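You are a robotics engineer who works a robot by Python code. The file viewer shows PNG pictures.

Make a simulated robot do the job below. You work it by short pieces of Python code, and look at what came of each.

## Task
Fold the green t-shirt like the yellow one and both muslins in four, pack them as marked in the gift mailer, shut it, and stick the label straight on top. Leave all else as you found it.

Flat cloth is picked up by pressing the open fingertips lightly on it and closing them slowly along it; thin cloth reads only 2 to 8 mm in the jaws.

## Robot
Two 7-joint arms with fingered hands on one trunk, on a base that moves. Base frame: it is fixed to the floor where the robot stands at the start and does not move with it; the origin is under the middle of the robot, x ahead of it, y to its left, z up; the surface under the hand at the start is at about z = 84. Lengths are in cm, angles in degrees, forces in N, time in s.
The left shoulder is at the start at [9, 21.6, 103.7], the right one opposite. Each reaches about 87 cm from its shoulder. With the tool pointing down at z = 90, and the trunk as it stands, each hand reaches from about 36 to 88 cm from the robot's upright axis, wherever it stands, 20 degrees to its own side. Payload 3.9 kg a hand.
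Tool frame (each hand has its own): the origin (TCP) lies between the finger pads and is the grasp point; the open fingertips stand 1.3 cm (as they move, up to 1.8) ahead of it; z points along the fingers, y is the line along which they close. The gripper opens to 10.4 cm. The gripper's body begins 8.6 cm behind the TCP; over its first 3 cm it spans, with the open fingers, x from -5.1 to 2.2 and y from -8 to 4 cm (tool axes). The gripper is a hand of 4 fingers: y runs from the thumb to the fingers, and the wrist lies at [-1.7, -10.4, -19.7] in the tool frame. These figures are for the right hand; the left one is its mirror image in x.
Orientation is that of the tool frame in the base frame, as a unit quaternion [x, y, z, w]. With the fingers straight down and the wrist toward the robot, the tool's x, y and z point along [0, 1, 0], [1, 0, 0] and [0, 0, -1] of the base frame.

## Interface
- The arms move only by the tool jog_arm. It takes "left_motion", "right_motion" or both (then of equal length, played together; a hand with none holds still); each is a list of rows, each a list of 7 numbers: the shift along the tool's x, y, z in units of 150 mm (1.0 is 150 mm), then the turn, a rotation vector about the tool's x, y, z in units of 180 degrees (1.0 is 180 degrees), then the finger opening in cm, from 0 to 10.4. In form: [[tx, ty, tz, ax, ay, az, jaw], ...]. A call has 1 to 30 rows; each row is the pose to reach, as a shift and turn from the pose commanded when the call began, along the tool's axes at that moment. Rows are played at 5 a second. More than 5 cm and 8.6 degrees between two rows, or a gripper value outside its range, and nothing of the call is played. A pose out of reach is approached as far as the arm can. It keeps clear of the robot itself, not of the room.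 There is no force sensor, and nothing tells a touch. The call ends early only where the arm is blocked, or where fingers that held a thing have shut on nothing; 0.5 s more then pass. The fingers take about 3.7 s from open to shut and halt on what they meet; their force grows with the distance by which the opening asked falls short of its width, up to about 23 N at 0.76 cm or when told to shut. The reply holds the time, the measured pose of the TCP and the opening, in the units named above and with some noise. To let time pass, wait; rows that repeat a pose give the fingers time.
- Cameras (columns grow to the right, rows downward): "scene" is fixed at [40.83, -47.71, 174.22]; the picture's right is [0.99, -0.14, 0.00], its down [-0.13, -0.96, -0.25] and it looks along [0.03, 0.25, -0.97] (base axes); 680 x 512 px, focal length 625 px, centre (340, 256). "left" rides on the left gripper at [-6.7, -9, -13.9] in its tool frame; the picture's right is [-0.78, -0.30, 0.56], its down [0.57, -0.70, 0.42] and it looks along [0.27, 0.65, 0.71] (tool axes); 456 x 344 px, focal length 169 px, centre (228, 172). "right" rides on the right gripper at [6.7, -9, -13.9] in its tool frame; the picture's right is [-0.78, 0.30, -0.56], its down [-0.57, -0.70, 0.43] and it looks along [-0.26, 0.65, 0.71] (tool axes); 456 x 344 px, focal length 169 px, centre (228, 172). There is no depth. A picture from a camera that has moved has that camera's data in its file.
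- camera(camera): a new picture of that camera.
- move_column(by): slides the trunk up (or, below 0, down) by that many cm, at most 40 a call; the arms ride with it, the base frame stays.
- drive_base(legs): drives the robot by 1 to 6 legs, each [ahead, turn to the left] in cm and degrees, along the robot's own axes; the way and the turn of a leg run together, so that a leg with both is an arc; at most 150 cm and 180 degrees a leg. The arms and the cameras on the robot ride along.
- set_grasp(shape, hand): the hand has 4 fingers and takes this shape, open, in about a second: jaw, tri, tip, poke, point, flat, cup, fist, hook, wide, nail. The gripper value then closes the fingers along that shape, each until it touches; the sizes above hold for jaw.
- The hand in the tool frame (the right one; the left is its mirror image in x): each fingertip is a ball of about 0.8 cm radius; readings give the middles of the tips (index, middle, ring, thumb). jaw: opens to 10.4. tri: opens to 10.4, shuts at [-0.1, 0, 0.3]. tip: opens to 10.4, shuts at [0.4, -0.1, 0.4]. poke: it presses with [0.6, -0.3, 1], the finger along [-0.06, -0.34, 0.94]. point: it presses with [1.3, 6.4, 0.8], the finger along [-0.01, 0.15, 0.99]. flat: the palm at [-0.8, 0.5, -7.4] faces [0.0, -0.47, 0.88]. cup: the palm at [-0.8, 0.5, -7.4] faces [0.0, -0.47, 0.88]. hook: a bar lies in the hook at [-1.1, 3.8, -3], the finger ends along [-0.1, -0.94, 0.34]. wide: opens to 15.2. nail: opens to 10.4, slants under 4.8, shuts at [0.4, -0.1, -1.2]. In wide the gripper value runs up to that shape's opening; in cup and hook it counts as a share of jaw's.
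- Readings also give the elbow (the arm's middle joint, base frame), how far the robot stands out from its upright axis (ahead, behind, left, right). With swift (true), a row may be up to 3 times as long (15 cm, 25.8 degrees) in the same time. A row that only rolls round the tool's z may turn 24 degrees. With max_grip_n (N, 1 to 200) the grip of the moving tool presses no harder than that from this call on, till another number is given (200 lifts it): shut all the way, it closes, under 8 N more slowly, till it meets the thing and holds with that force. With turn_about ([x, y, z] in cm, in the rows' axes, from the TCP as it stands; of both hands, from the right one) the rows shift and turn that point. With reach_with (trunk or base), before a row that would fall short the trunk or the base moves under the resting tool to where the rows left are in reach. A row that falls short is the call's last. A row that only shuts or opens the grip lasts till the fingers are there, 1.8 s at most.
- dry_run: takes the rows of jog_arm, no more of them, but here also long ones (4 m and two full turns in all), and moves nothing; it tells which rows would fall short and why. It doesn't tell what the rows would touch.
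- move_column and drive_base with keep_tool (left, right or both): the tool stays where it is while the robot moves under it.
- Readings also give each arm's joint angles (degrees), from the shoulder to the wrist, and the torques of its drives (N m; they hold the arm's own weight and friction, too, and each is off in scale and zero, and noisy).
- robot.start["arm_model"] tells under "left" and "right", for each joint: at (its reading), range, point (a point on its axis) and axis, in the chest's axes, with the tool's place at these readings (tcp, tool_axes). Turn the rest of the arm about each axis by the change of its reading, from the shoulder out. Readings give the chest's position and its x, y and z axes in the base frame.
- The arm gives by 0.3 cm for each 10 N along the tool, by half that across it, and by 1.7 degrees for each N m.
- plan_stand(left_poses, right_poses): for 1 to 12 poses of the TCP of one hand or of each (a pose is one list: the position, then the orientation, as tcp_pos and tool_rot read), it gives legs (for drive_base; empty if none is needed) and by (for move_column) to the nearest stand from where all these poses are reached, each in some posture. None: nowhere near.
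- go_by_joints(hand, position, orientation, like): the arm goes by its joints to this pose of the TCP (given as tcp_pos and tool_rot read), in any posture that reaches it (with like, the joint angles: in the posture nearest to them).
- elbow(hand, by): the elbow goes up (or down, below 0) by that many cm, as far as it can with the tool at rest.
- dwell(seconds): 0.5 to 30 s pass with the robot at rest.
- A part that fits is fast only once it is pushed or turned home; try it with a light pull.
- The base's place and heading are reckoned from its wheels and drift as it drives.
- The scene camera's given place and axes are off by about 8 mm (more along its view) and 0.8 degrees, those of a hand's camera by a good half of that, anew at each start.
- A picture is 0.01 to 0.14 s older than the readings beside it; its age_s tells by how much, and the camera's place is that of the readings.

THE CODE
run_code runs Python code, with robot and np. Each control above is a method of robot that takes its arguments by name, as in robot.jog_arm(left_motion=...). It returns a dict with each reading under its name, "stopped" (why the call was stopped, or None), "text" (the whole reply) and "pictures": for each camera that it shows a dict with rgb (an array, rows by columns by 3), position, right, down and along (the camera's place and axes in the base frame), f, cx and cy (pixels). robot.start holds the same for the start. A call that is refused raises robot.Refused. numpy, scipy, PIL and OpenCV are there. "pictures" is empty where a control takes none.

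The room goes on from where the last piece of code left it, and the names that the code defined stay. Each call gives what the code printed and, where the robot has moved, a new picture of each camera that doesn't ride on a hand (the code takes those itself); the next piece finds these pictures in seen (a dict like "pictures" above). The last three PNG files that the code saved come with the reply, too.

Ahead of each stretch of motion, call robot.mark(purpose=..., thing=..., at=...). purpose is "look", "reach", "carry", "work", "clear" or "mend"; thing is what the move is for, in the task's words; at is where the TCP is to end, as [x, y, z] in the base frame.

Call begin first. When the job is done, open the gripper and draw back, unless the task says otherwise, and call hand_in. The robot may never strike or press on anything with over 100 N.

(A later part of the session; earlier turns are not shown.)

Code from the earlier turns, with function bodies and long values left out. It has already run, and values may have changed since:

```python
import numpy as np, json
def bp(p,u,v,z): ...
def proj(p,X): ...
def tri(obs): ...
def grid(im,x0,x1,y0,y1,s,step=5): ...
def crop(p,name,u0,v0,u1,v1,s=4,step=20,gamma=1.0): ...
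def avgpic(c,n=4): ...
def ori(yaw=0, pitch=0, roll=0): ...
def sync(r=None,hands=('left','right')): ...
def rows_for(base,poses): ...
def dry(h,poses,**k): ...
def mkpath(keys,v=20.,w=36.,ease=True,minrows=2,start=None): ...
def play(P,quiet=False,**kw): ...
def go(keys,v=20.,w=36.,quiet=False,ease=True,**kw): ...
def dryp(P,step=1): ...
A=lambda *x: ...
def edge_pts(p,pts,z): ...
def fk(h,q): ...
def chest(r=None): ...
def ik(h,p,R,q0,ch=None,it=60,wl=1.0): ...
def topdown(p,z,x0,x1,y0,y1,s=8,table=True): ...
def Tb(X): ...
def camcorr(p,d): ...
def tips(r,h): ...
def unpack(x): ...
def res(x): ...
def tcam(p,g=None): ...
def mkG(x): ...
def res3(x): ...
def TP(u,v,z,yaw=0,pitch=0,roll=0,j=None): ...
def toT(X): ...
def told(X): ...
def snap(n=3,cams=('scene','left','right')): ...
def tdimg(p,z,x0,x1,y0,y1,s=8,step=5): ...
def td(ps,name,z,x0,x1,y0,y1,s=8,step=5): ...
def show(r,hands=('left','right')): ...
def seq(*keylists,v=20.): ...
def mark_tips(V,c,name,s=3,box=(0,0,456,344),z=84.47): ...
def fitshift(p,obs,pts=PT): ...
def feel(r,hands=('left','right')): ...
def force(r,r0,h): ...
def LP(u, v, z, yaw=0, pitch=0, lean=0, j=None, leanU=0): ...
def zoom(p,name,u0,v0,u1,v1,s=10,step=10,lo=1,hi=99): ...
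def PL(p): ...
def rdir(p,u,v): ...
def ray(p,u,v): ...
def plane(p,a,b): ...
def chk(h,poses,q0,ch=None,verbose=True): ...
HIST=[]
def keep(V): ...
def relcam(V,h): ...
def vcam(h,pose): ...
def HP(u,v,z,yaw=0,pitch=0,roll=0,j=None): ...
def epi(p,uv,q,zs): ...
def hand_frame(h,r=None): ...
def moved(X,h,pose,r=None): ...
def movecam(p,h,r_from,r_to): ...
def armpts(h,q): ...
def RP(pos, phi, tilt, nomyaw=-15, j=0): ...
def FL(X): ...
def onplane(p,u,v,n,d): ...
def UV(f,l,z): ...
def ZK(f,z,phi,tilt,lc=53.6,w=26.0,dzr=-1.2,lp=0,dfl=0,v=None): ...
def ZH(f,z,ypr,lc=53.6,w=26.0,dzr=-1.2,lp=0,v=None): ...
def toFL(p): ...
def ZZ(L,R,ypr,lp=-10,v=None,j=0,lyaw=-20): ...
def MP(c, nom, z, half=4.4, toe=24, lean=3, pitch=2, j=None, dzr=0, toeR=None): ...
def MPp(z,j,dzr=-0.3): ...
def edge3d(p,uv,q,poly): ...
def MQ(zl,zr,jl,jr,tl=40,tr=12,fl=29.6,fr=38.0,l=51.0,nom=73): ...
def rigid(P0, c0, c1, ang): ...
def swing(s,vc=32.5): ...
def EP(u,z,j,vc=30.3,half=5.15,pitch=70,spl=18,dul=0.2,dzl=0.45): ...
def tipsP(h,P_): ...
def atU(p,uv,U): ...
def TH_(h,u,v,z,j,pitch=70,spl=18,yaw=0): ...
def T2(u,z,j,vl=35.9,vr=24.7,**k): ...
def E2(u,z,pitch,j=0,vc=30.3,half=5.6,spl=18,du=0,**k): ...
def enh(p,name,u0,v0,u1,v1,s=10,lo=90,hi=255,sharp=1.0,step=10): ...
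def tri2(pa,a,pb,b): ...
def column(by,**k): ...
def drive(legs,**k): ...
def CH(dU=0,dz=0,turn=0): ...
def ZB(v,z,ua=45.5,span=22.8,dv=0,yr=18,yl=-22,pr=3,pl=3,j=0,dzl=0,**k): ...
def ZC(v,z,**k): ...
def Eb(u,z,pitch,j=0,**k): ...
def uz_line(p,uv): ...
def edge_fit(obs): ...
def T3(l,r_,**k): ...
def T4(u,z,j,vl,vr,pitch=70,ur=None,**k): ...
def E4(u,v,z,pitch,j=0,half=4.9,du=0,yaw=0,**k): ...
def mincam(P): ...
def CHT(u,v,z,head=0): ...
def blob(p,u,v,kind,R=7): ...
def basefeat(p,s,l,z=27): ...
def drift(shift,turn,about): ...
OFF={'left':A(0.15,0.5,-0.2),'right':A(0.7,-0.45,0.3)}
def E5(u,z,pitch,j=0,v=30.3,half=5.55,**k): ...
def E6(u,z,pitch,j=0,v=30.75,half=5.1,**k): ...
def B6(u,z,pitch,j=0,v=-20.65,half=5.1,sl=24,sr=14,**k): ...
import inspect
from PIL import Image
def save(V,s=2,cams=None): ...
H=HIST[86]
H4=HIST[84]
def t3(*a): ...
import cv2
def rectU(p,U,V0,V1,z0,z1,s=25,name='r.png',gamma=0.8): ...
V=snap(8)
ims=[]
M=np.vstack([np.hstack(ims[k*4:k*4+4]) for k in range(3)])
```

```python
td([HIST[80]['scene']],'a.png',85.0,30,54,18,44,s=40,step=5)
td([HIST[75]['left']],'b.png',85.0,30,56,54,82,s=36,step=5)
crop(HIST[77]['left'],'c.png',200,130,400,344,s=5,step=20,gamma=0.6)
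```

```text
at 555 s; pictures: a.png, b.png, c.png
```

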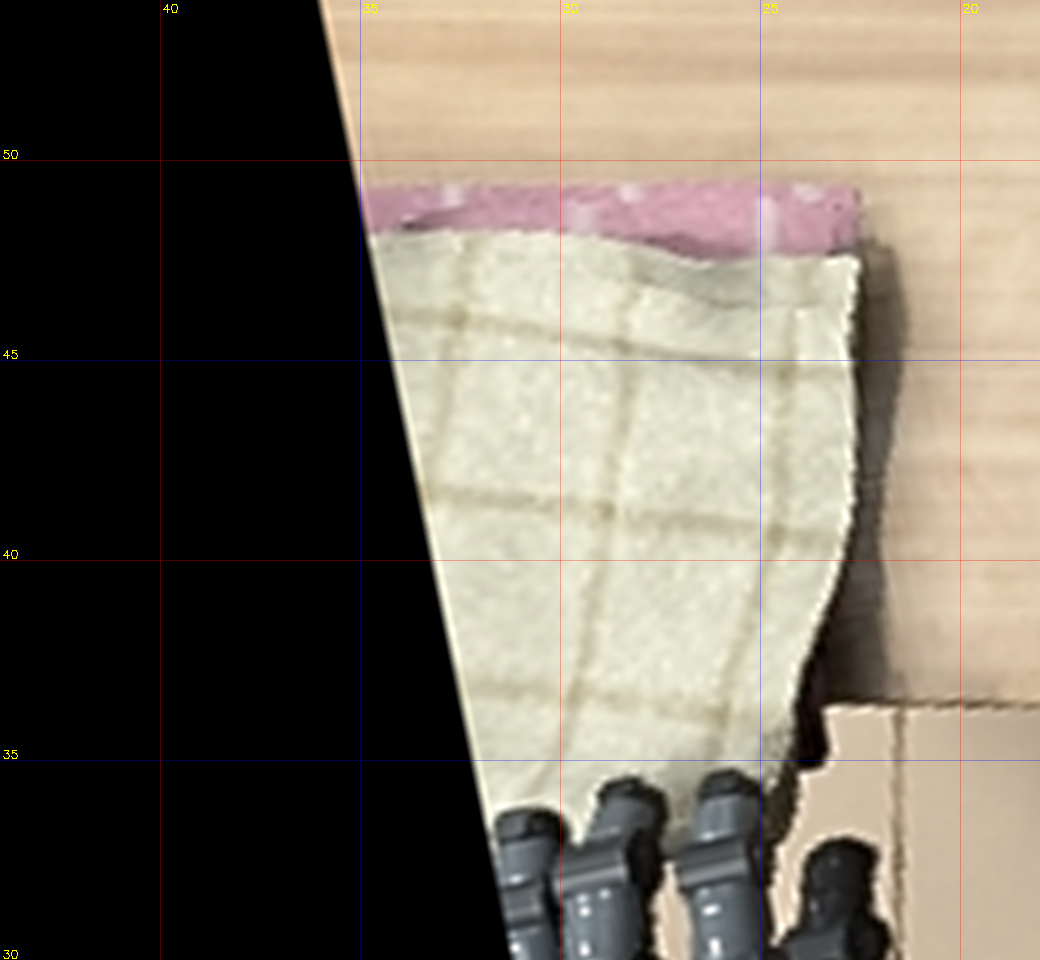

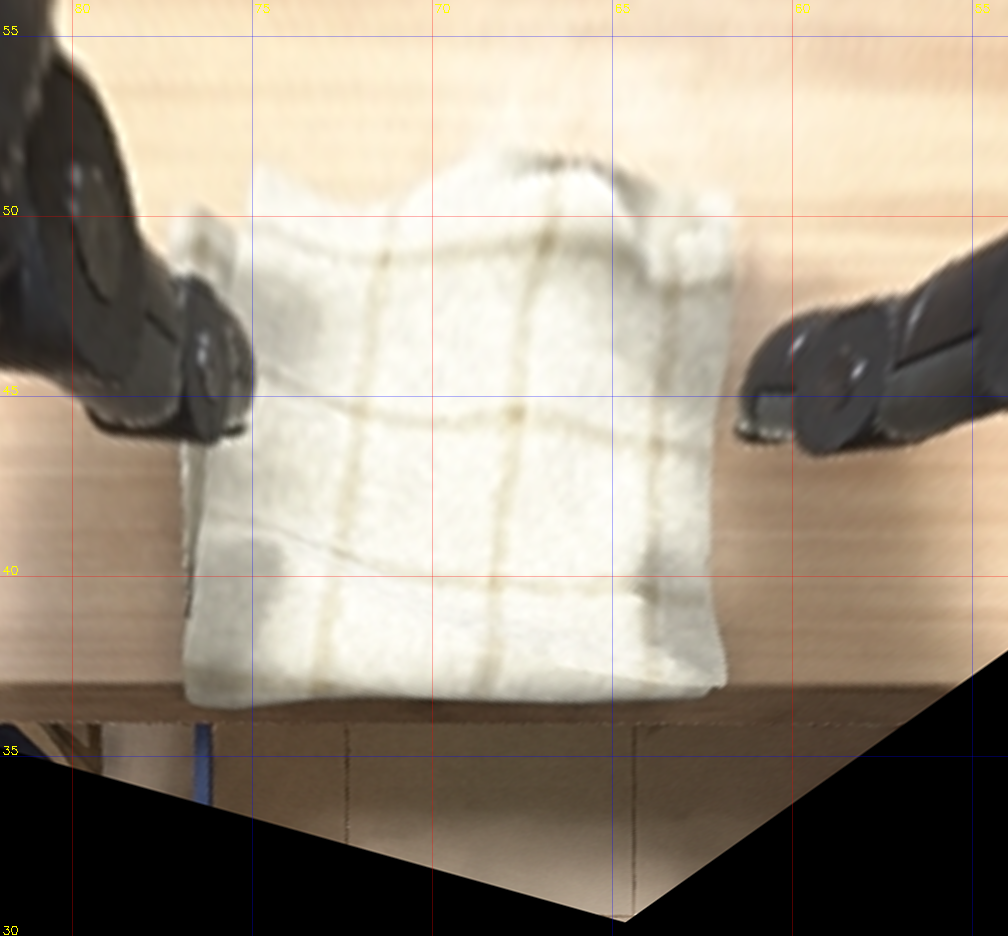

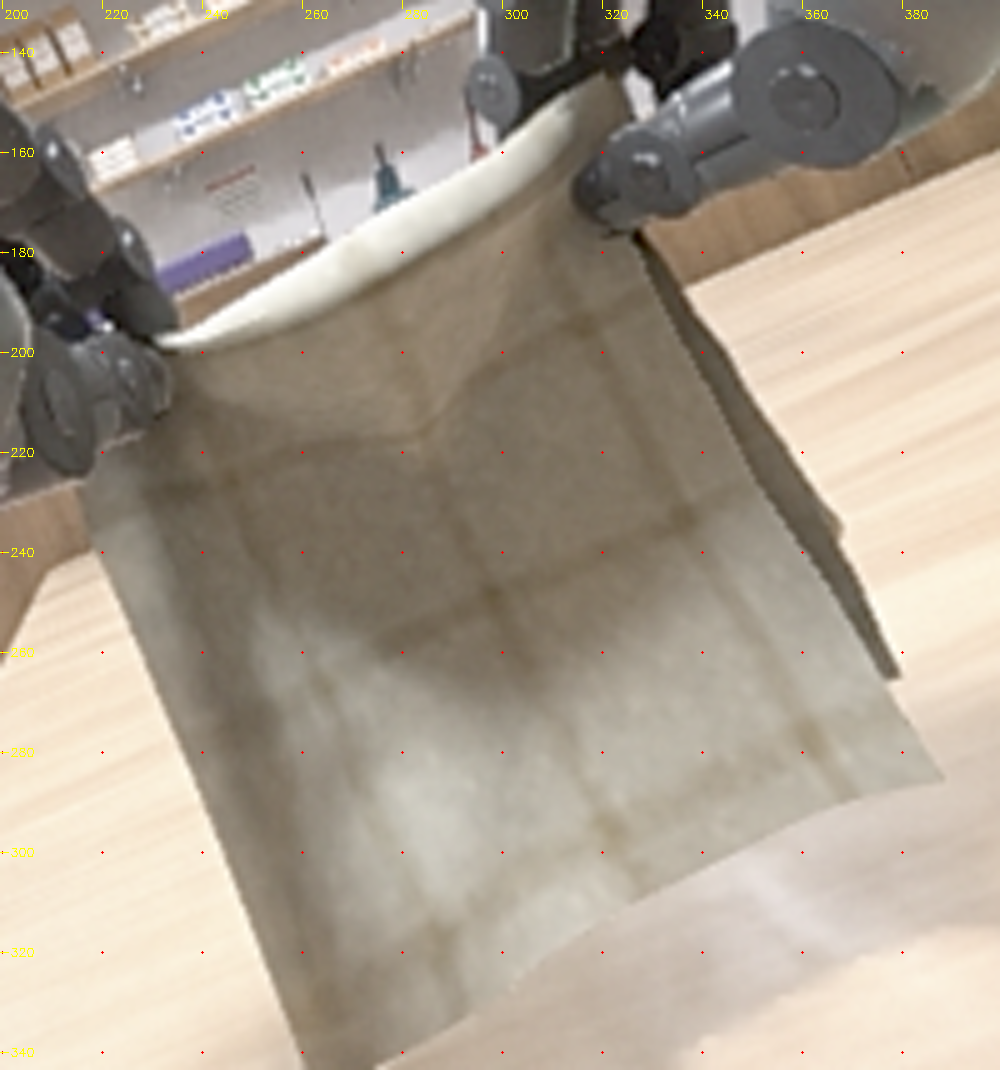

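```python
print(np.round(V['scene']['position'],1))
pts=[((45.2,-17.6),(262.8,237),(145,215.5)),((44.9,-22.0),(287.5,229),(170.5,228)),((49.9,-18.1),(255.5,215.8),(161.7,197.3)),((49.4,-22.7),(278,209),(183.5,209.5)),((54.2,-18.7),(250,198),(175.8,183)),((53.6,-23.2),(270.5,191),(195,193)),((53.1,-27.4),(289.5,185.5),(213,204)),((48.8,-27.05),(300,202.7),(203.3,222))]
for s,l,r_ in pts:
    uv=proj(V['scene'],np.array([s[0],s[1],85.0]))
    print(s, np.round(tri([(V['scene'],*uv[:2]),(V['left'],*l)])[0],2), np.round(tri([(V['scene'],*uv[:2]),(V['right'],*r_)])[0],2))
# floor reference: letters
for s,l,r_ in [((56.6,-27.6),(282.5,178),(217,195))]:
    uv=proj(V['scene'],np.array([s[0],s[1],85.0]))
    print('S',s, np.round(tri([(V['scene'],*uv[:2]),(V['left'],*l)])[0],2), np.round(tri([(V['scene'],*uv[:2]),(V['right'],*r_)])[0],2))
def atV(p,uv,Vv):
    o=np.array(p['position']); d=np.array(p['along'])+np.array(p['right'])*(uv[0]-p['cx'])/p['f']+np.array(p['down'])*(uv[1]-p['cy'])/p['f']
    return o+d*(Vv-o[1])/d[1]
for Vv in (-13.0,-13.4,-13.8):
    print(Vv,[np.round(atV(V['right'],q,Vv),1) for q in [(109,212),(117,208),(125,201),(135,189)]])
for Vv in (-27,-27.5,-28,-28.5):
    print(Vv,[np.round(atV(V['left'],q,Vv),1) for q in [(329.5,219),(325,220),(317,213),(309,201)]])
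```

```text
[ 54.4 -32.6 174.6]
(45.2, -17.6) [ 45.17 -17.73  85.17] [ 44.95 -16.98  82.81]
(44.9, -22.0) [ 44.85 -22.17  85.31] [ 44.7  -21.75  83.08]
(49.9, -18.1) [ 49.83 -18.2   84.76] [ 49.76 -17.43  82.6 ]
(49.4, -22.7) [ 49.34 -22.79  84.87] [ 49.29 -22.28  82.74]
(54.2, -18.7) [ 54.16 -18.81  84.99] [ 54.19 -18.12  82.93]
(53.6, -23.2) [ 53.56 -23.34  85.47] [ 53.61 -22.81  83.47]
(53.1, -27.4) [ 53.08 -27.48  85.49] [ 53.1  -27.2   83.46]
(48.8, -27.05) [ 48.75 -27.12  85.05] [ 48.68 -26.82  82.74]
S (56.6, -27.6) [ 56.55 -27.68  84.47] [ 56.68 -27.37  82.47]
-13.0 [array([ 41.6, -13. ,  86.3]), array([ 43.1, -13. ,  85.1]), array([ 44.9, -13. ,  84.6]), array([ 47.5, -13. ,  85.1])]
-13.4 [array([ 41.2, -13.4,  87.3]), array([ 42.6, -13.4,  86.2]), array([ 44.4, -13.4,  85.7]), array([ 46.8, -13.4,  86.1])]
-13.8 [array([ 40.8, -13.8,  88.3]), array([ 42.2, -13.8,  87.2]), array([ 43.9, -13.8,  86.8]), array([ 46.2, -13.8,  87.2])]
-27 [array([ 41.6, -27. ,  90.2]), array([ 42.3, -27. ,  88.9]), array([ 44. , -27. ,  88.3]), array([ 46.1, -27. ,  88.9])]
-27.5 [array([ 42.1, -27.5,  89.2]), array([ 42.7, -27.5,  87.9]), array([ 44.5, -27.5,  87.3]), array([ 46.7, -27.5,  87.9])]
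-28 [array([ 42.5, -28. ,  88.2]), array([ 43.2, -28. ,  86.8]), array([ 45. , -28. ,  86.2]), array([ 47.3, -28. ,  86.8])]
-28.5 [array([ 42.9, -28.5,  87.2]), array([ 43.6, -28.5,  85.8]), array([ 45.5, -28.5,  85.1]), array([ 47.9, -28.5,  85.8])]
at 555 s; pictures: none, as the robot has not moved
```

```python
from scipy.spatial.transform import Rotation as Rot
R0T=Rot.from_matrix(np.array([[0,1,0],[1,0,0],[0,0,-1.]]).T)
def RTB(): return HP(0,0,0)[1]*R0T.inv()
def PT_(h,p,R,j):
    "true table position p, table-frame rotation R -> told base pose"
    q=np.array(p,float)-np.array(OFF[h])
    return (HP(*q)[0],RTB()*R,j)
def RT(yaw=0,pitch=0,roll=0): return RTB().inv()*HP(0,0,0,yaw,pitch,roll)[1]
print(np.round(RT(0,30,0).as_matrix(),2)); print(np.round(RT(0,0,30).as_matrix(),2)); print(np.round(RT(30,0,0).as_matrix(),2))
print(OFF)
BX=dict(Uh=62.35,zh=91.5,L=21.6,f=6.7,Vl=5.0,Vr=-30.7)
rad=np.radians
def es(th): return np.array([-np.cos(rad(th)),0,np.sin(rad(th))])
def nin(th): return np.array([-np.sin(rad(th)),0,-np.cos(rad(th))])
def tuckpt(th,ps,d,out=0,v=0):
    C=np.array([BX['Uh'],v,BX['zh']])+BX['L']*es(th)
    ef=np.cos(rad(ps))*es(th)+np.sin(rad(ps))*nin(th)
    no=np.sin(rad(ps))*es(th)-np.cos(rad(ps))*nin(th)
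    return C+d*ef+out*no
def tuckpose(th,ps,pitch,j,d=4.8,v=-13.0,h='right',pinch=True):
    R=RT(0,pitch,0)
    if pinch: p=tuckpt(th,ps,d,0,v)-R.apply([0,0,0.35])
    else: p=tuckpt(th,ps,d,0.95,v)-R.apply([0,0.8+j/2,0.4])
    return PT_(h,p,R,j)
def dustpt(h,th,ph,s,w,out=0):
    sg=1 if h=='left' else -1
    o=np.array([0,sg,0.]); C=np.array([BX['Uh']+0.2*sg,BX['Vl'] if sg>0 else BX['Vr'],BX['zh']])+s*es(th)
    ew=np.cos(rad(ph))*o+np.sin(rad(ph))*nin(th); no=np.sin(rad(ph))*o-np.cos(rad(ph))*nin(th)
    return C+w*ew+out*no
def dustR(h,th,ph,al):
    sg=1 if h=='left' else -1
    o=np.array([0,sg,0.])
    ew=np.cos(rad(ph))*o+np.sin(rad(ph))*nin(th); no=np.sin(rad(ph))*o-np.cos(rad(ph))*nin(th)
    z=-np.cos(rad(al))*ew-np.sin(rad(al))*es(th); y=no; x=np.cross(y,z)
    return Rot.from_matrix(np.array([x,y,z]).T)
Lpre=PT_('left',[58,17,111],dustR('left',90,20,35),3)
ka=[dict(right=PT_('right',[50,-20,113],RT(0,22,4),3.5),left=PT_('left',[48,0,107],RT(10,8,-35),3.5)),
    dict(right=PT_('right',[58.5,-14,121.3],RT(0,25,0),3),left=PT_('left',[55,13,110],dustR('left',90,20,45),3)),
    dict(right=PT_('right',[62.0,-13,121.2],RT(0,18,0),3),left=Lpre),
    dict(right=tuckpose(90,0,12,3),t=0.6)]
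kb=[dict(right=tuckpose(90,0,12,0),t=1.2)]
kc=[dict(right=tuckpose(90,ps,p,0)) for ps,p in [(15,22),(30,33),(50,48),(70,62)]]
kc+=[dict(right=tuckpose(90,ps,p,j,pinch=False),t=0.6) for ps,p,j in [(88,72,0.8),(107,78,2.0),(125,80,3.0)]]
P=seq(ka,kb,kc,v=15)
print(len(P['left']) if isinstance(P,dict) else len(P)); print(dryp(P)[:600])
```

```text
[[-0.    0.87  0.5 ]
 [ 1.    0.    0.  ]
 [-0.    0.5  -0.87]]
[[-0.    1.   -0.  ]
 [ 0.87  0.    0.5 ]
 [ 0.5   0.   -0.87]]
[[-0.5   0.87  0.  ]
 [ 0.87  0.5   0.  ]
 [ 0.    0.   -1.  ]]
{'left': array([ 0.15,  0.5 , -0.2 ]), 'right': array([ 0.6 , -0.45,  0.5 ])}
44
every row is in reach
left fingertips at the last pose, as now bent (base frame): [[63.2, -5.5, 111.8], [63.2, -4.3, 110.1], [63.2, -2.8, 108.6], [57.6, -4.9, 111.1]]
right fingertips at the last pose, as now bent (base frame): [[50.5, -30.9, 111.1], [49.8, -32.8, 111.1], [48.9, -34.7, 111.1], [49.2, -31.4, 105.5]]
at 555 s; pictures: scene
```

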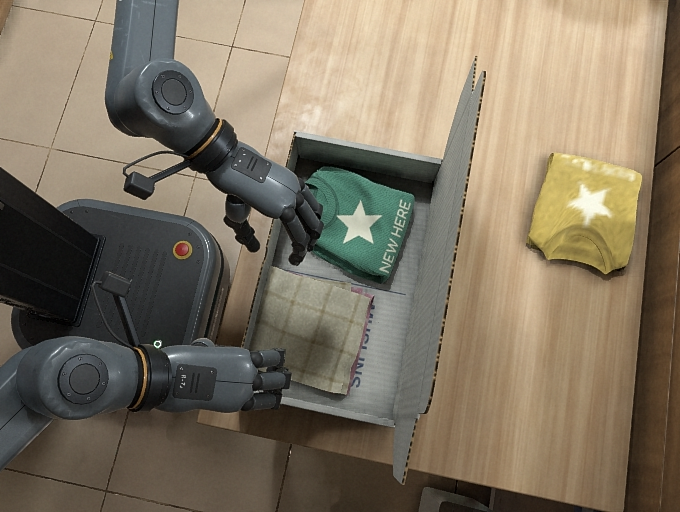

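```python
robot.mark(purpose='reach',thing="gift mailer's tuck flap",at=[float(x) for x in np.round(ka[-1]['right'][0],1)])
r=go(ka,v=18,w=40)
V=snap(3); keep(V); save(V)
```

```text
left tcp [ 57.77  16.48 111.28] err [-0.08 -0.02  0.08] rot [-0.2  0.1 -0.2] gap 3.08 elbow [ 10.  38. 133.] q [34.3, 88.2, -60.5, 105.7, 31.1, -0.2, 119.3]
right tcp [ 61.7  -12.58 117.74] err [ 0.02 -0.03 -0.  ] rot [ 0.1 -0.2 -0.1] gap 2.99 elbow [ 30. -44. 129.] q [71.0, 38.4, -65.5, 98.5, 32.7, -78.5, 75.7]
t 558.0 stopped None chest [ -5.66 -12.47 133.13]
at 558 s; pictures: scene, scene.png, left.png, right.png
```

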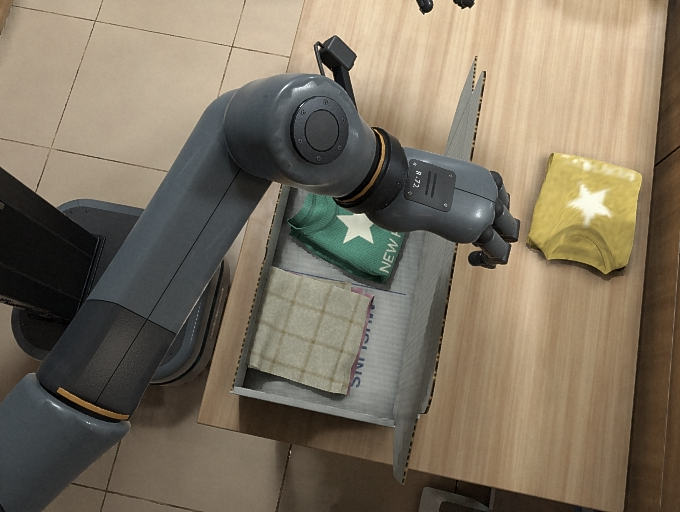

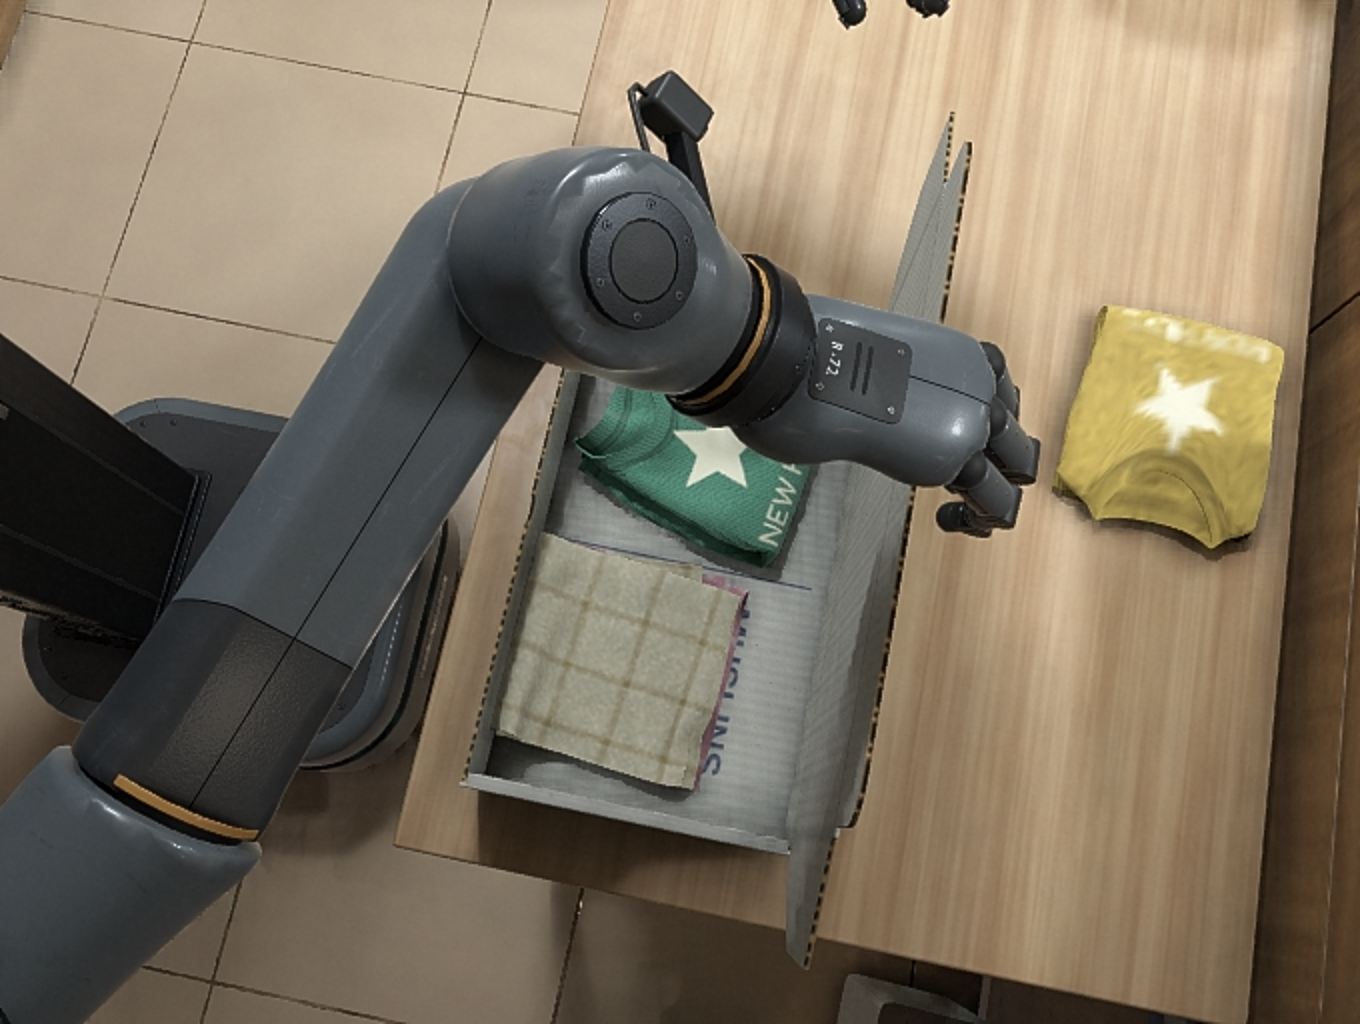

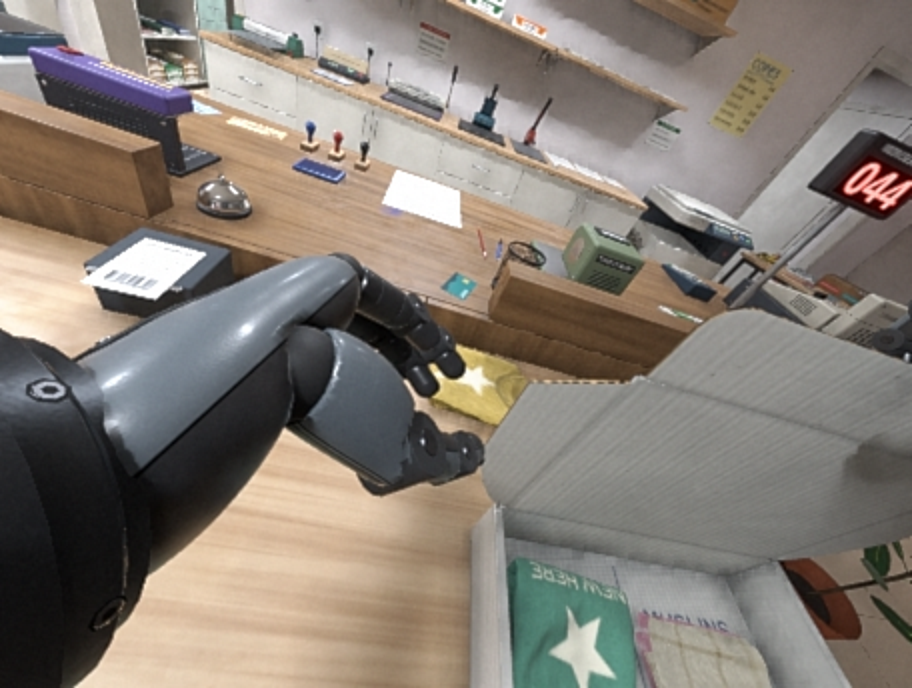

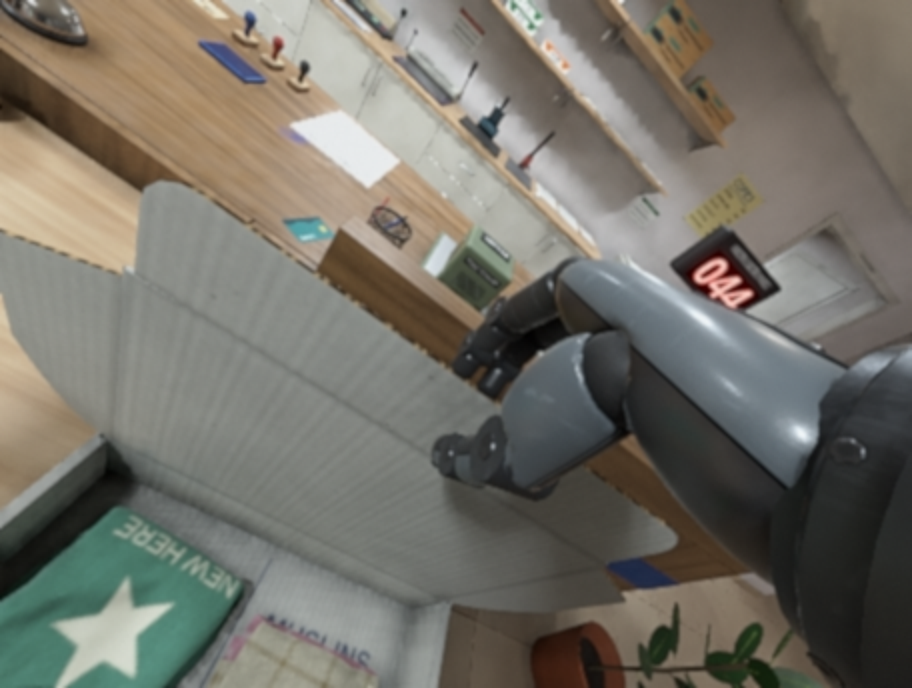

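```python
p=V['right']
for U in (62.0,62.35,62.7):
    print(U,'top',[np.round(atU(p,q,U),1) for q in [(130,117),(200,168),(300,240)]],'crease',[np.round(atU(p,q,U),1) for q in [(70,139),(150,188),(200,219),(300,278)]])
print(np.round([toT(x) for x in tips(r,'right')],2)+OFF['right'] if True else 0)
rectU(p,62.35,-40,14,100,123,name='a.png')
td([V['scene']],'td.png',85.3,36,66,-36,10,s=22,step=5)
```

```text
62.0 top [array([ 62. ,  -0.2, 118.9]), array([ 62. ,  -7.5, 118.8]), array([ 62. , -22.1, 118.8])] crease [array([ 62. ,   4.1, 112. ]), array([ 62. ,  -4.8, 112. ]), array([ 62. , -11.8, 112. ]), array([ 62. , -30.2, 112.6])]
62.35 top [array([ 62.4,  -0.1, 118.6]), array([ 62.4,  -7.5, 118.5]), array([ 62.4, -22.6, 118.5])] crease [array([ 62.4,   4.4, 111.5]), array([ 62.4,  -4.8, 111.6]), array([ 62.4, -12. , 111.5]), array([ 62.4, -30.9, 112.1])]
62.7 top [array([ 62.7,   0.1, 118.3]), array([ 62.7,  -7.6, 118.2]), array([ 62.7, -23.1, 118.2])] crease [array([ 62.7,   4.7, 111. ]), array([ 62.7,  -4.8, 111.1]), array([ 62.7, -12.2, 111. ]), array([ 62.7, -31.6, 111.6])]
[[ 64.65 -12.14 118.3 ]
 [ 64.64 -14.13 118.28]
 [ 64.62 -16.1  118.61]
 [ 60.01 -12.97 117.43]]
at 558 s; pictures: a.png, td.png
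```

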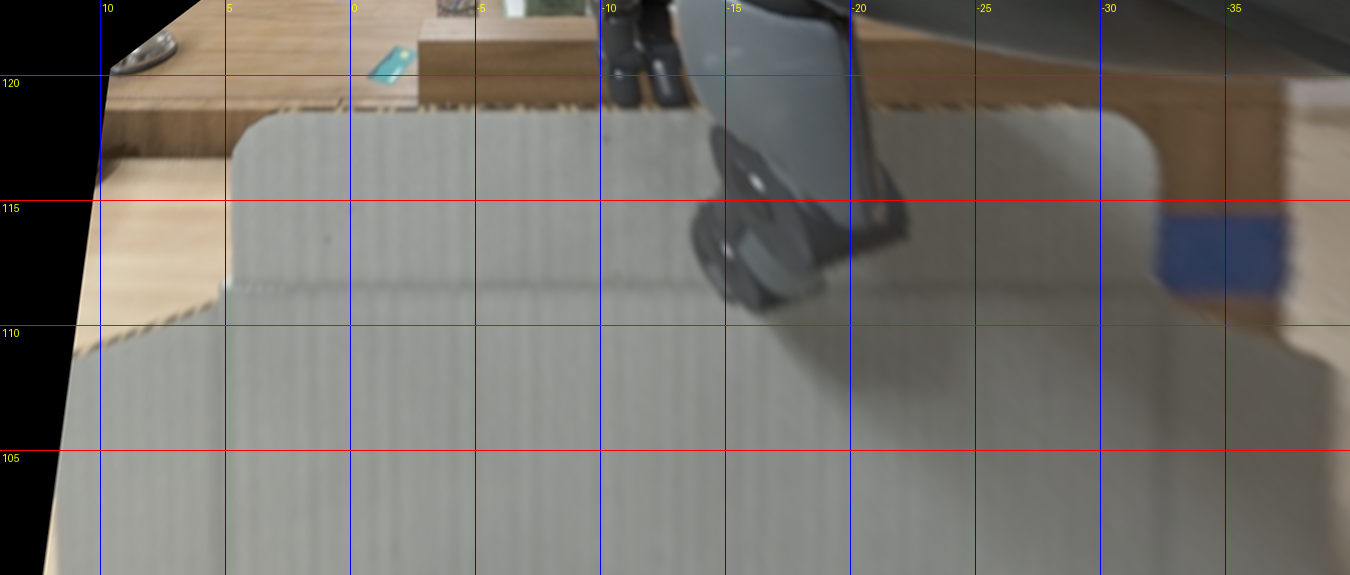

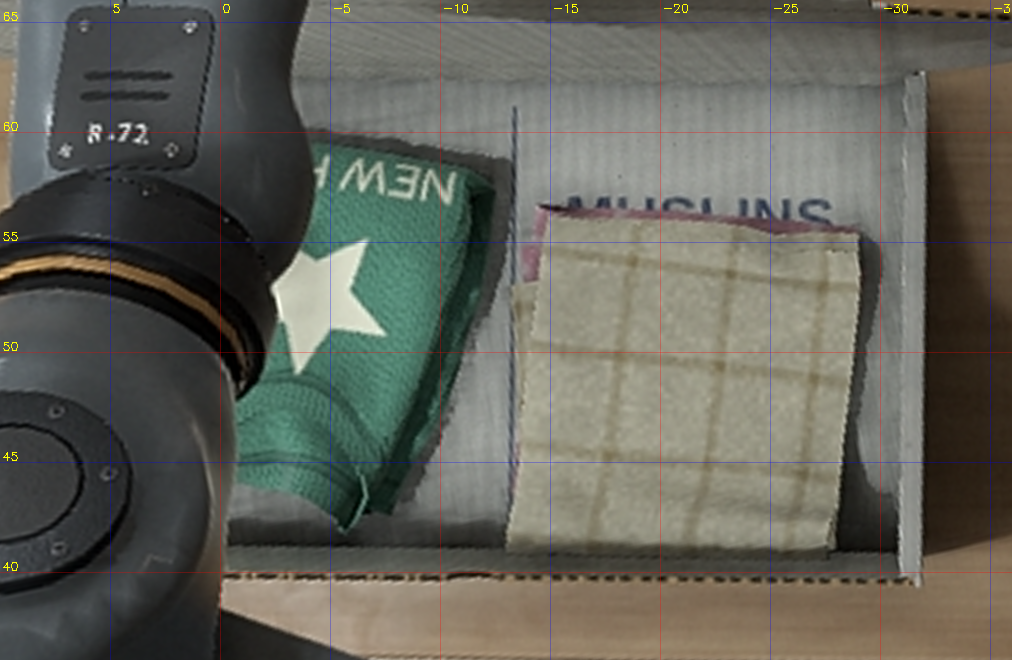

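```python
V=snap(10)
td([V['scene']],'a.png',85.0,38,58,-33,-10,s=50,step=50)
crop(V['scene'],'b.png',228,300,308,400,s=11,step=10,gamma=0.9)
im=np.array(Image.open('a.png').convert('RGB')).astype(float)
g=np.clip((im-90)*2.6,0,255).astype(np.uint8); Image.fromarray(g).save('a.png')
crop(HIST[86]['left'],'c.png',290,195,345,235,s=18,step=10,gamma=1.0)
```

```text
at 558 s; pictures: b.png, a.png, c.png
```

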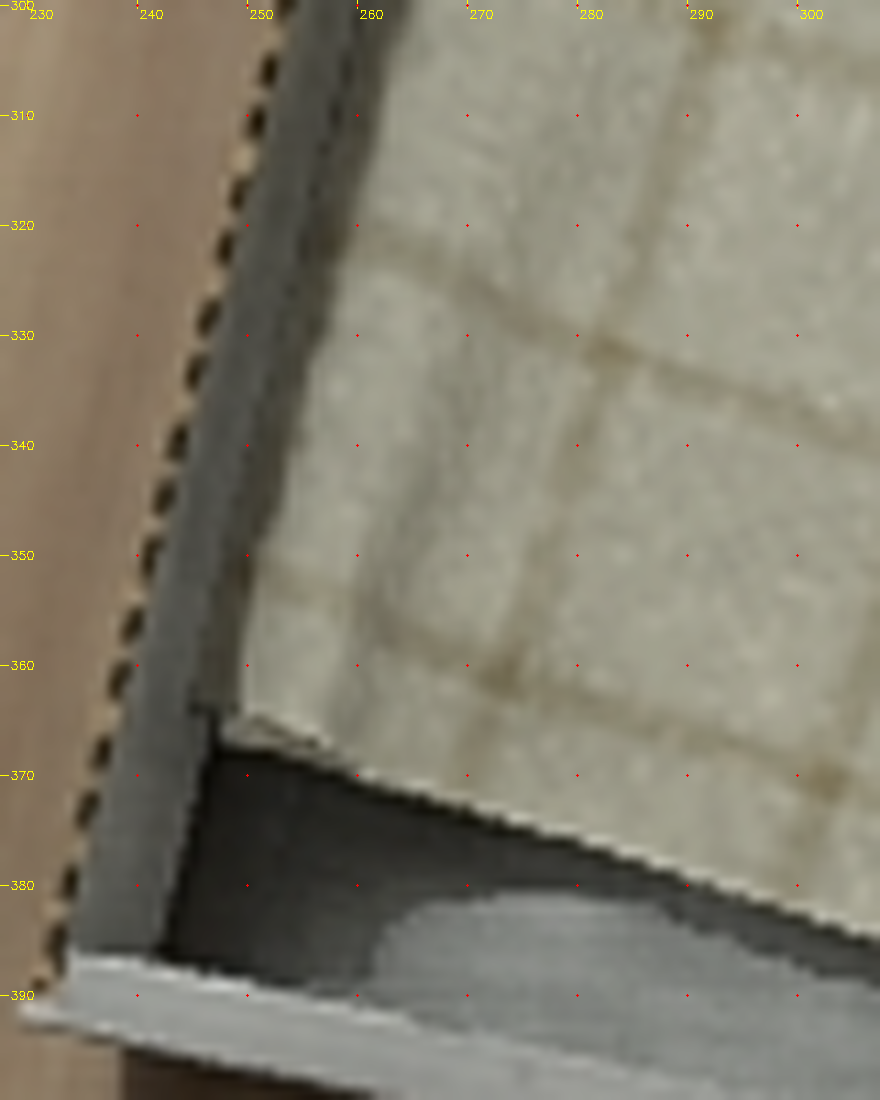

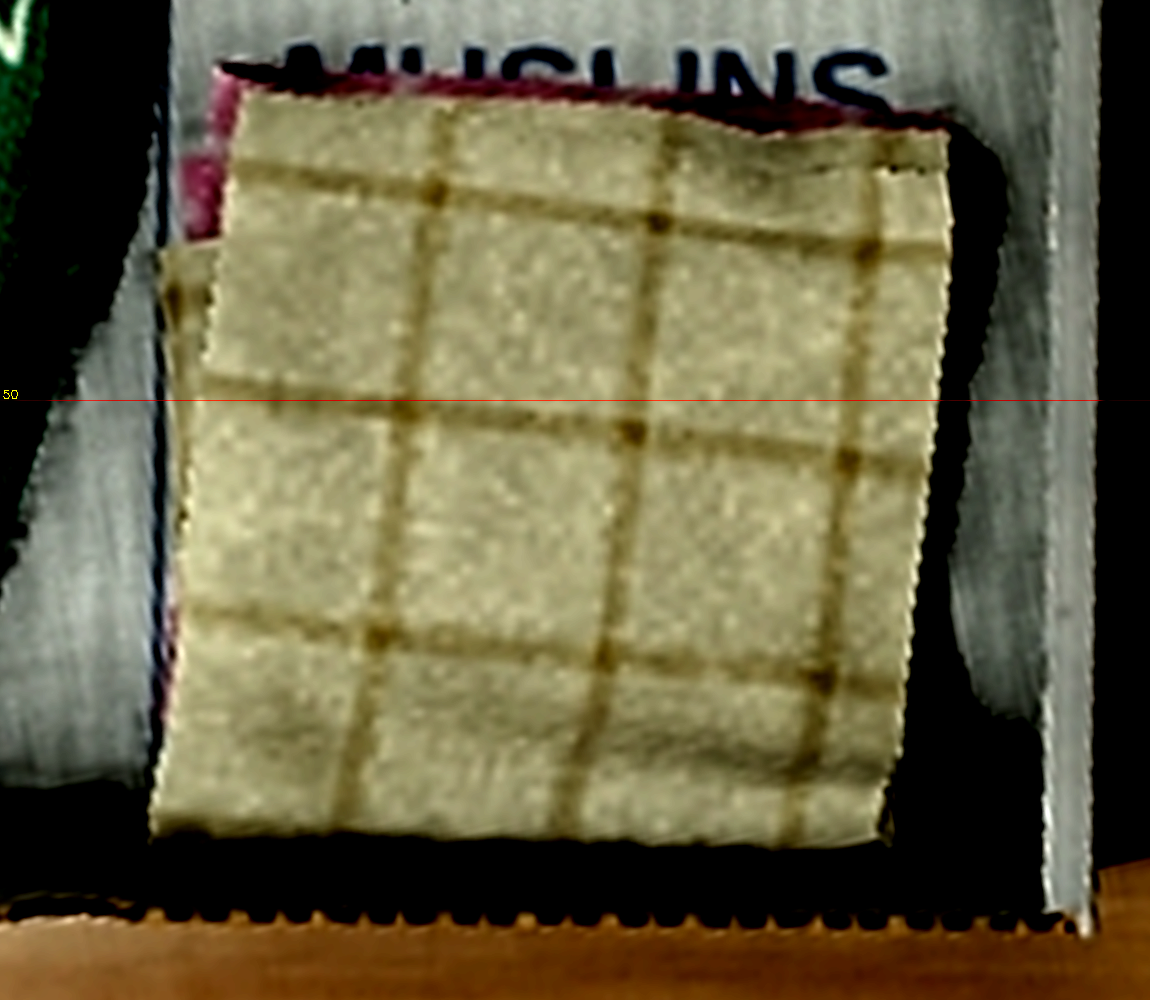

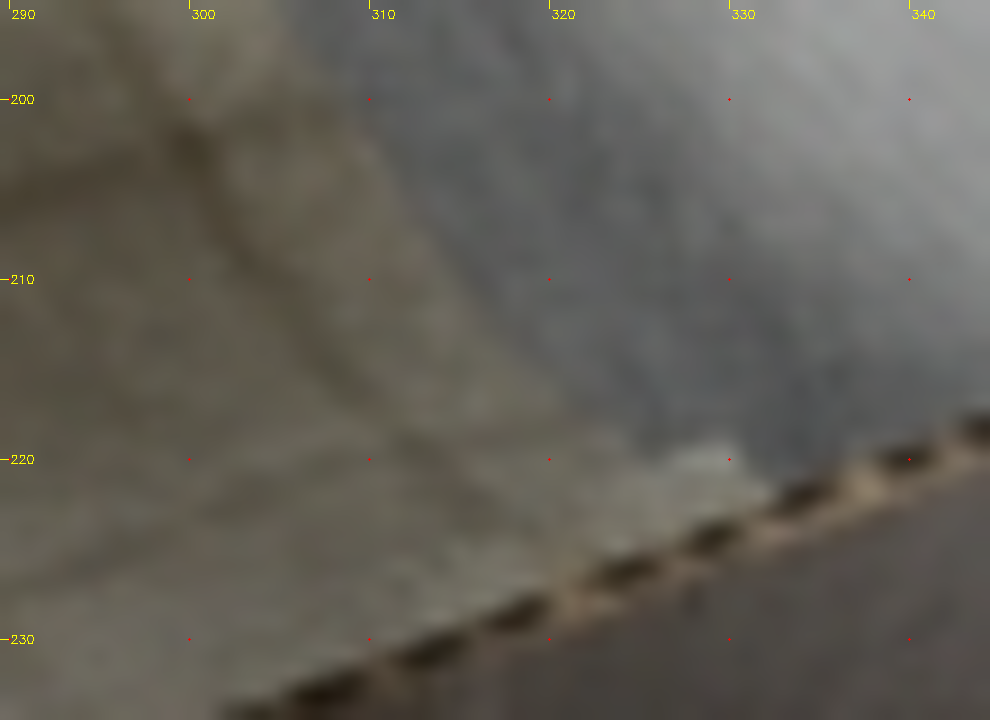

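```python
BX['Uh']=62.25
kb=[dict(right=tuckpose(90,0,12,0),t=1.2)]
kc=[dict(right=tuckpose(90,ps,p,0)) for ps,p in [(15,22),(30,33),(50,48),(70,62)]]
robot.mark(purpose='work',thing="gift mailer's tuck flap",at=[float(x) for x in np.round(kc[-1]['right'][0],1)])
P=seq(kb,kc,v=8)
print(dryp(P)[:30])
r=play(P,max_grip_n=9)
V=snap(3); keep(V); save(V)
```

```text
every row is in reach
left fin
left tcp [ 57.79  16.44 111.25] err [-0.06 -0.06  0.05] rot [-0.3 -0.   0. ] gap 3.08 elbow [ 11.  38. 133.] q [35.1, 87.5, -61.3, 104.9, 31.2, -0.2, 119.1]
right tcp [ 56.21 -12.38 115.72] err [-0.62  0.17  1.31] rot [-1.1  0.6  0.1] gap 0.71 elbow [ 27. -47. 122.] q [57.2, 40.3, -86.6, 102.5, -41.6, -82.6, 111.9]
t 564.7 stopped None chest [ -6.04 -12.44 133.14]
at 565 s; pictures: scene, scene.png, left.png, right.png
```

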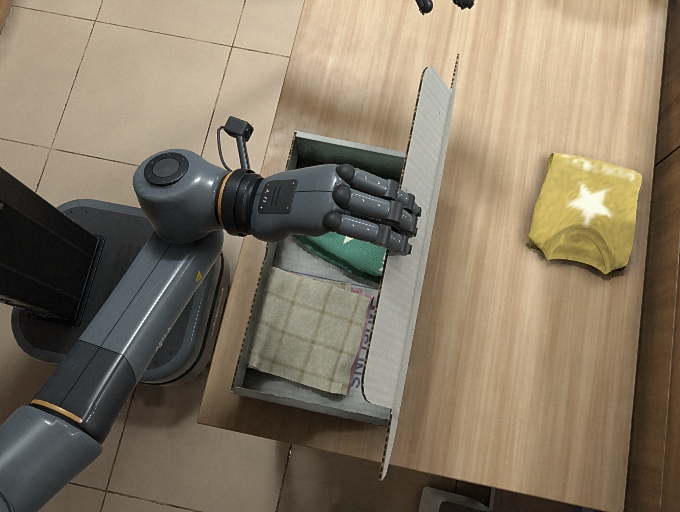

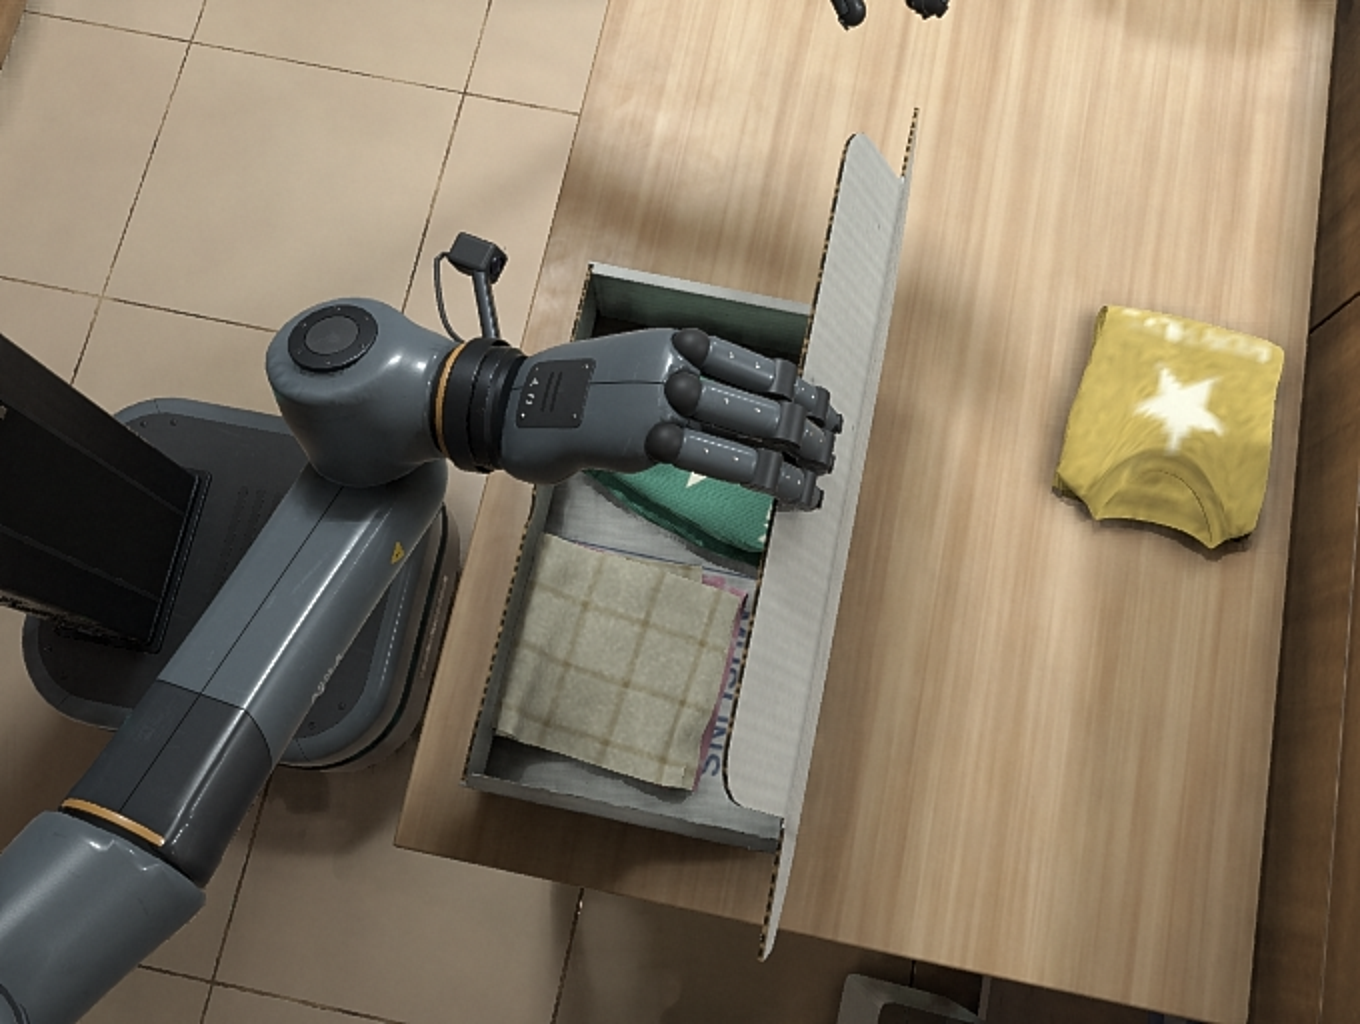

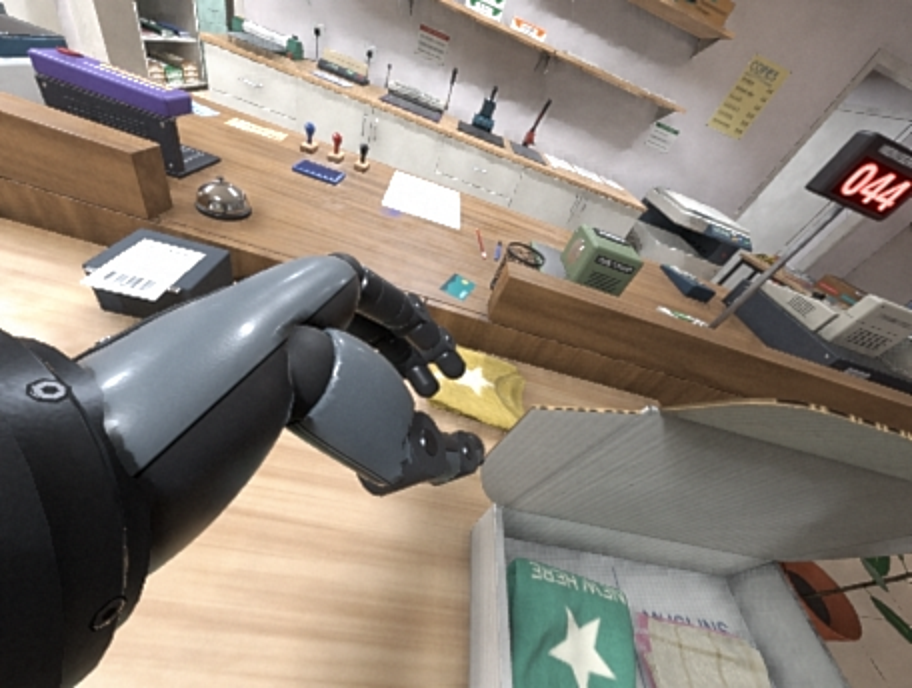

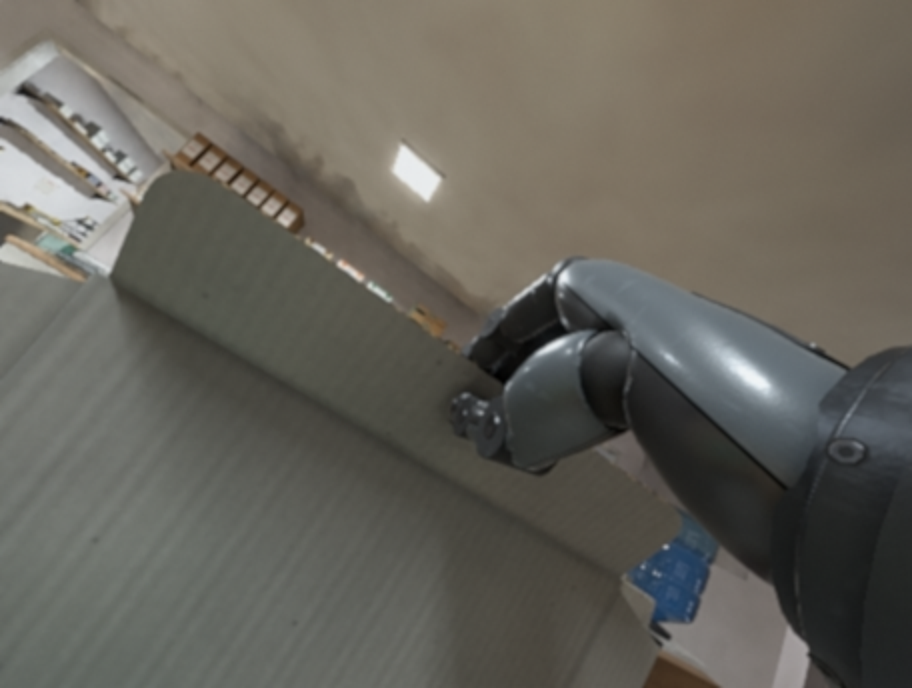

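```python
print(r['text'][:2500])
try: print(feel(r,['right','left']))
except Exception as e: print(e)
print(np.round([toT(x) for x in tips(r,'right')],2)+OFF['right'])
```

```text
time_s: 564.7
left_tcp_pos: [60.44, -4.65, 111.25]
left_tool_rot: [0.625, 0.629, -0.324, 0.329]
left_finger_gap: 3.08
left_shape: jaw
left_fingertips: [[-0.95, 2.34, 0.33], [1.07, 2.26, 0.43], [3.21, 2.27, -0.01], [0.03, -2.38, 0.29]]
left_joint angles: [35.1, 87.5, -61.3, 104.9, 31.2, -0.2, 119.1]
left_joint torques: [10.64, 7.76, 7.41, 1.23, -0.56, 0.73, -0.02]
left_elbow: [23.23, 31.31, 132.63]
right_tcp_pos: [49.2, -31.23, 115.72]
right_tool_rot: [0.696, 0.492, 0.305, 0.425]
right_finger_gap: 0.71
right_shape: jaw
right_fingertips: [[0.75, 1.25, 0.49], [-1.12, 1.22, 0.48], [-3.11, 1.34, 0.15], [0.08, -0.14, -0.08]]
right_joint angles: [57.2, 40.3, -86.6, 102.5, -41.6, -82.6, 111.9]
right_joint torques: [3.44, 1.74, -1.0, -0.09, 3.54, 1.11, -0.28]
right_elbow: [9.6, -53.82, 122.4]
left joints allow a turn about the tool's z of: [110.0, -160.0]
right joints allow a turn about the tool's z of: [120.0, -140.0]
trunk travel left (down, up): [-78.4, 15.6]
robot x, y, heading: [-8.93, -10.59, -19.5]
stands out: [68.0, 24.0, 57.0, 42.0]
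chest position: [-9.4, -10.22, 133.14]
chest axes: [[0.942, -0.3357, 0.0033], [0.3357, 0.942, 0.0], [-0.0031, 0.0011, 1.0]]
right z 115.72 err 1.31 rot [-1.1  0.6  0.1] gap 0.71 [[0.75, 1.25, 0.49], [-1.12, 1.22, 0.48], [-3.11, 1.34, 0.15], [0.08, -0.14, -0.08]] [3.44, 1.74, -1.0, -0.09, 3.54, 1.11, -0.28]
left z 111.25 err 0.05 rot [-0.3 -0.   0. ] gap 3.08 [[-0.95, 2.34, 0.33], [1.07, 2.26, 0.43], [3.21, 2.27, -0.01], [0.03, -2.38, 0.29]] [10.64, 7.76, 7.41, 1.23, -0.56, 0.73, -0.02]
None
[[ 57.81 -12.08 117.12]
 [ 57.8  -13.95 117.08]
 [ 57.58 -15.94 117.33]
 [ 56.67 -12.75 116.13]]
at 565 s; pictures: none, as the robot has not moved
```

```python
crop(V['left'],'a.png',230,170,456,300,s=6,step=10,gamma=0.9)
crop(V['scene'],'b.png',400,40,480,180,s=7,step=10)
crop(V['scene'],'c.png',340,360,420,490,s=7,step=10)
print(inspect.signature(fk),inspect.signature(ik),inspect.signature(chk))
print(robot.start['arm_model']['right'])
```

```text
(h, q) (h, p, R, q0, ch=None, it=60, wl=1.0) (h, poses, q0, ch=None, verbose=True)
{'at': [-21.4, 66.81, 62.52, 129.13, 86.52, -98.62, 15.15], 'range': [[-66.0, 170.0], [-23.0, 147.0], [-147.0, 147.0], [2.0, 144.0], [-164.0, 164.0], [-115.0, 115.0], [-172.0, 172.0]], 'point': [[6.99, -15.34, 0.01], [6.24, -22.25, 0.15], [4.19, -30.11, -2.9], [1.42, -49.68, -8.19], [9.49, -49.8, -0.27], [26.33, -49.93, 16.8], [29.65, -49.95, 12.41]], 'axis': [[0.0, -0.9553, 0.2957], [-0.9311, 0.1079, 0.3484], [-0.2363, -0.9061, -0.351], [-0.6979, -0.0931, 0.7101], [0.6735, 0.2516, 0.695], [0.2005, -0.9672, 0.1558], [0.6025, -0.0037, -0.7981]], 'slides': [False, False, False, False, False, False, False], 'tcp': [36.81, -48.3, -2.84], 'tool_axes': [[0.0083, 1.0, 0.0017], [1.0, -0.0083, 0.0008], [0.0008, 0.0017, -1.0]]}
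at 565 s; pictures: a.png, b.png, c.png
```

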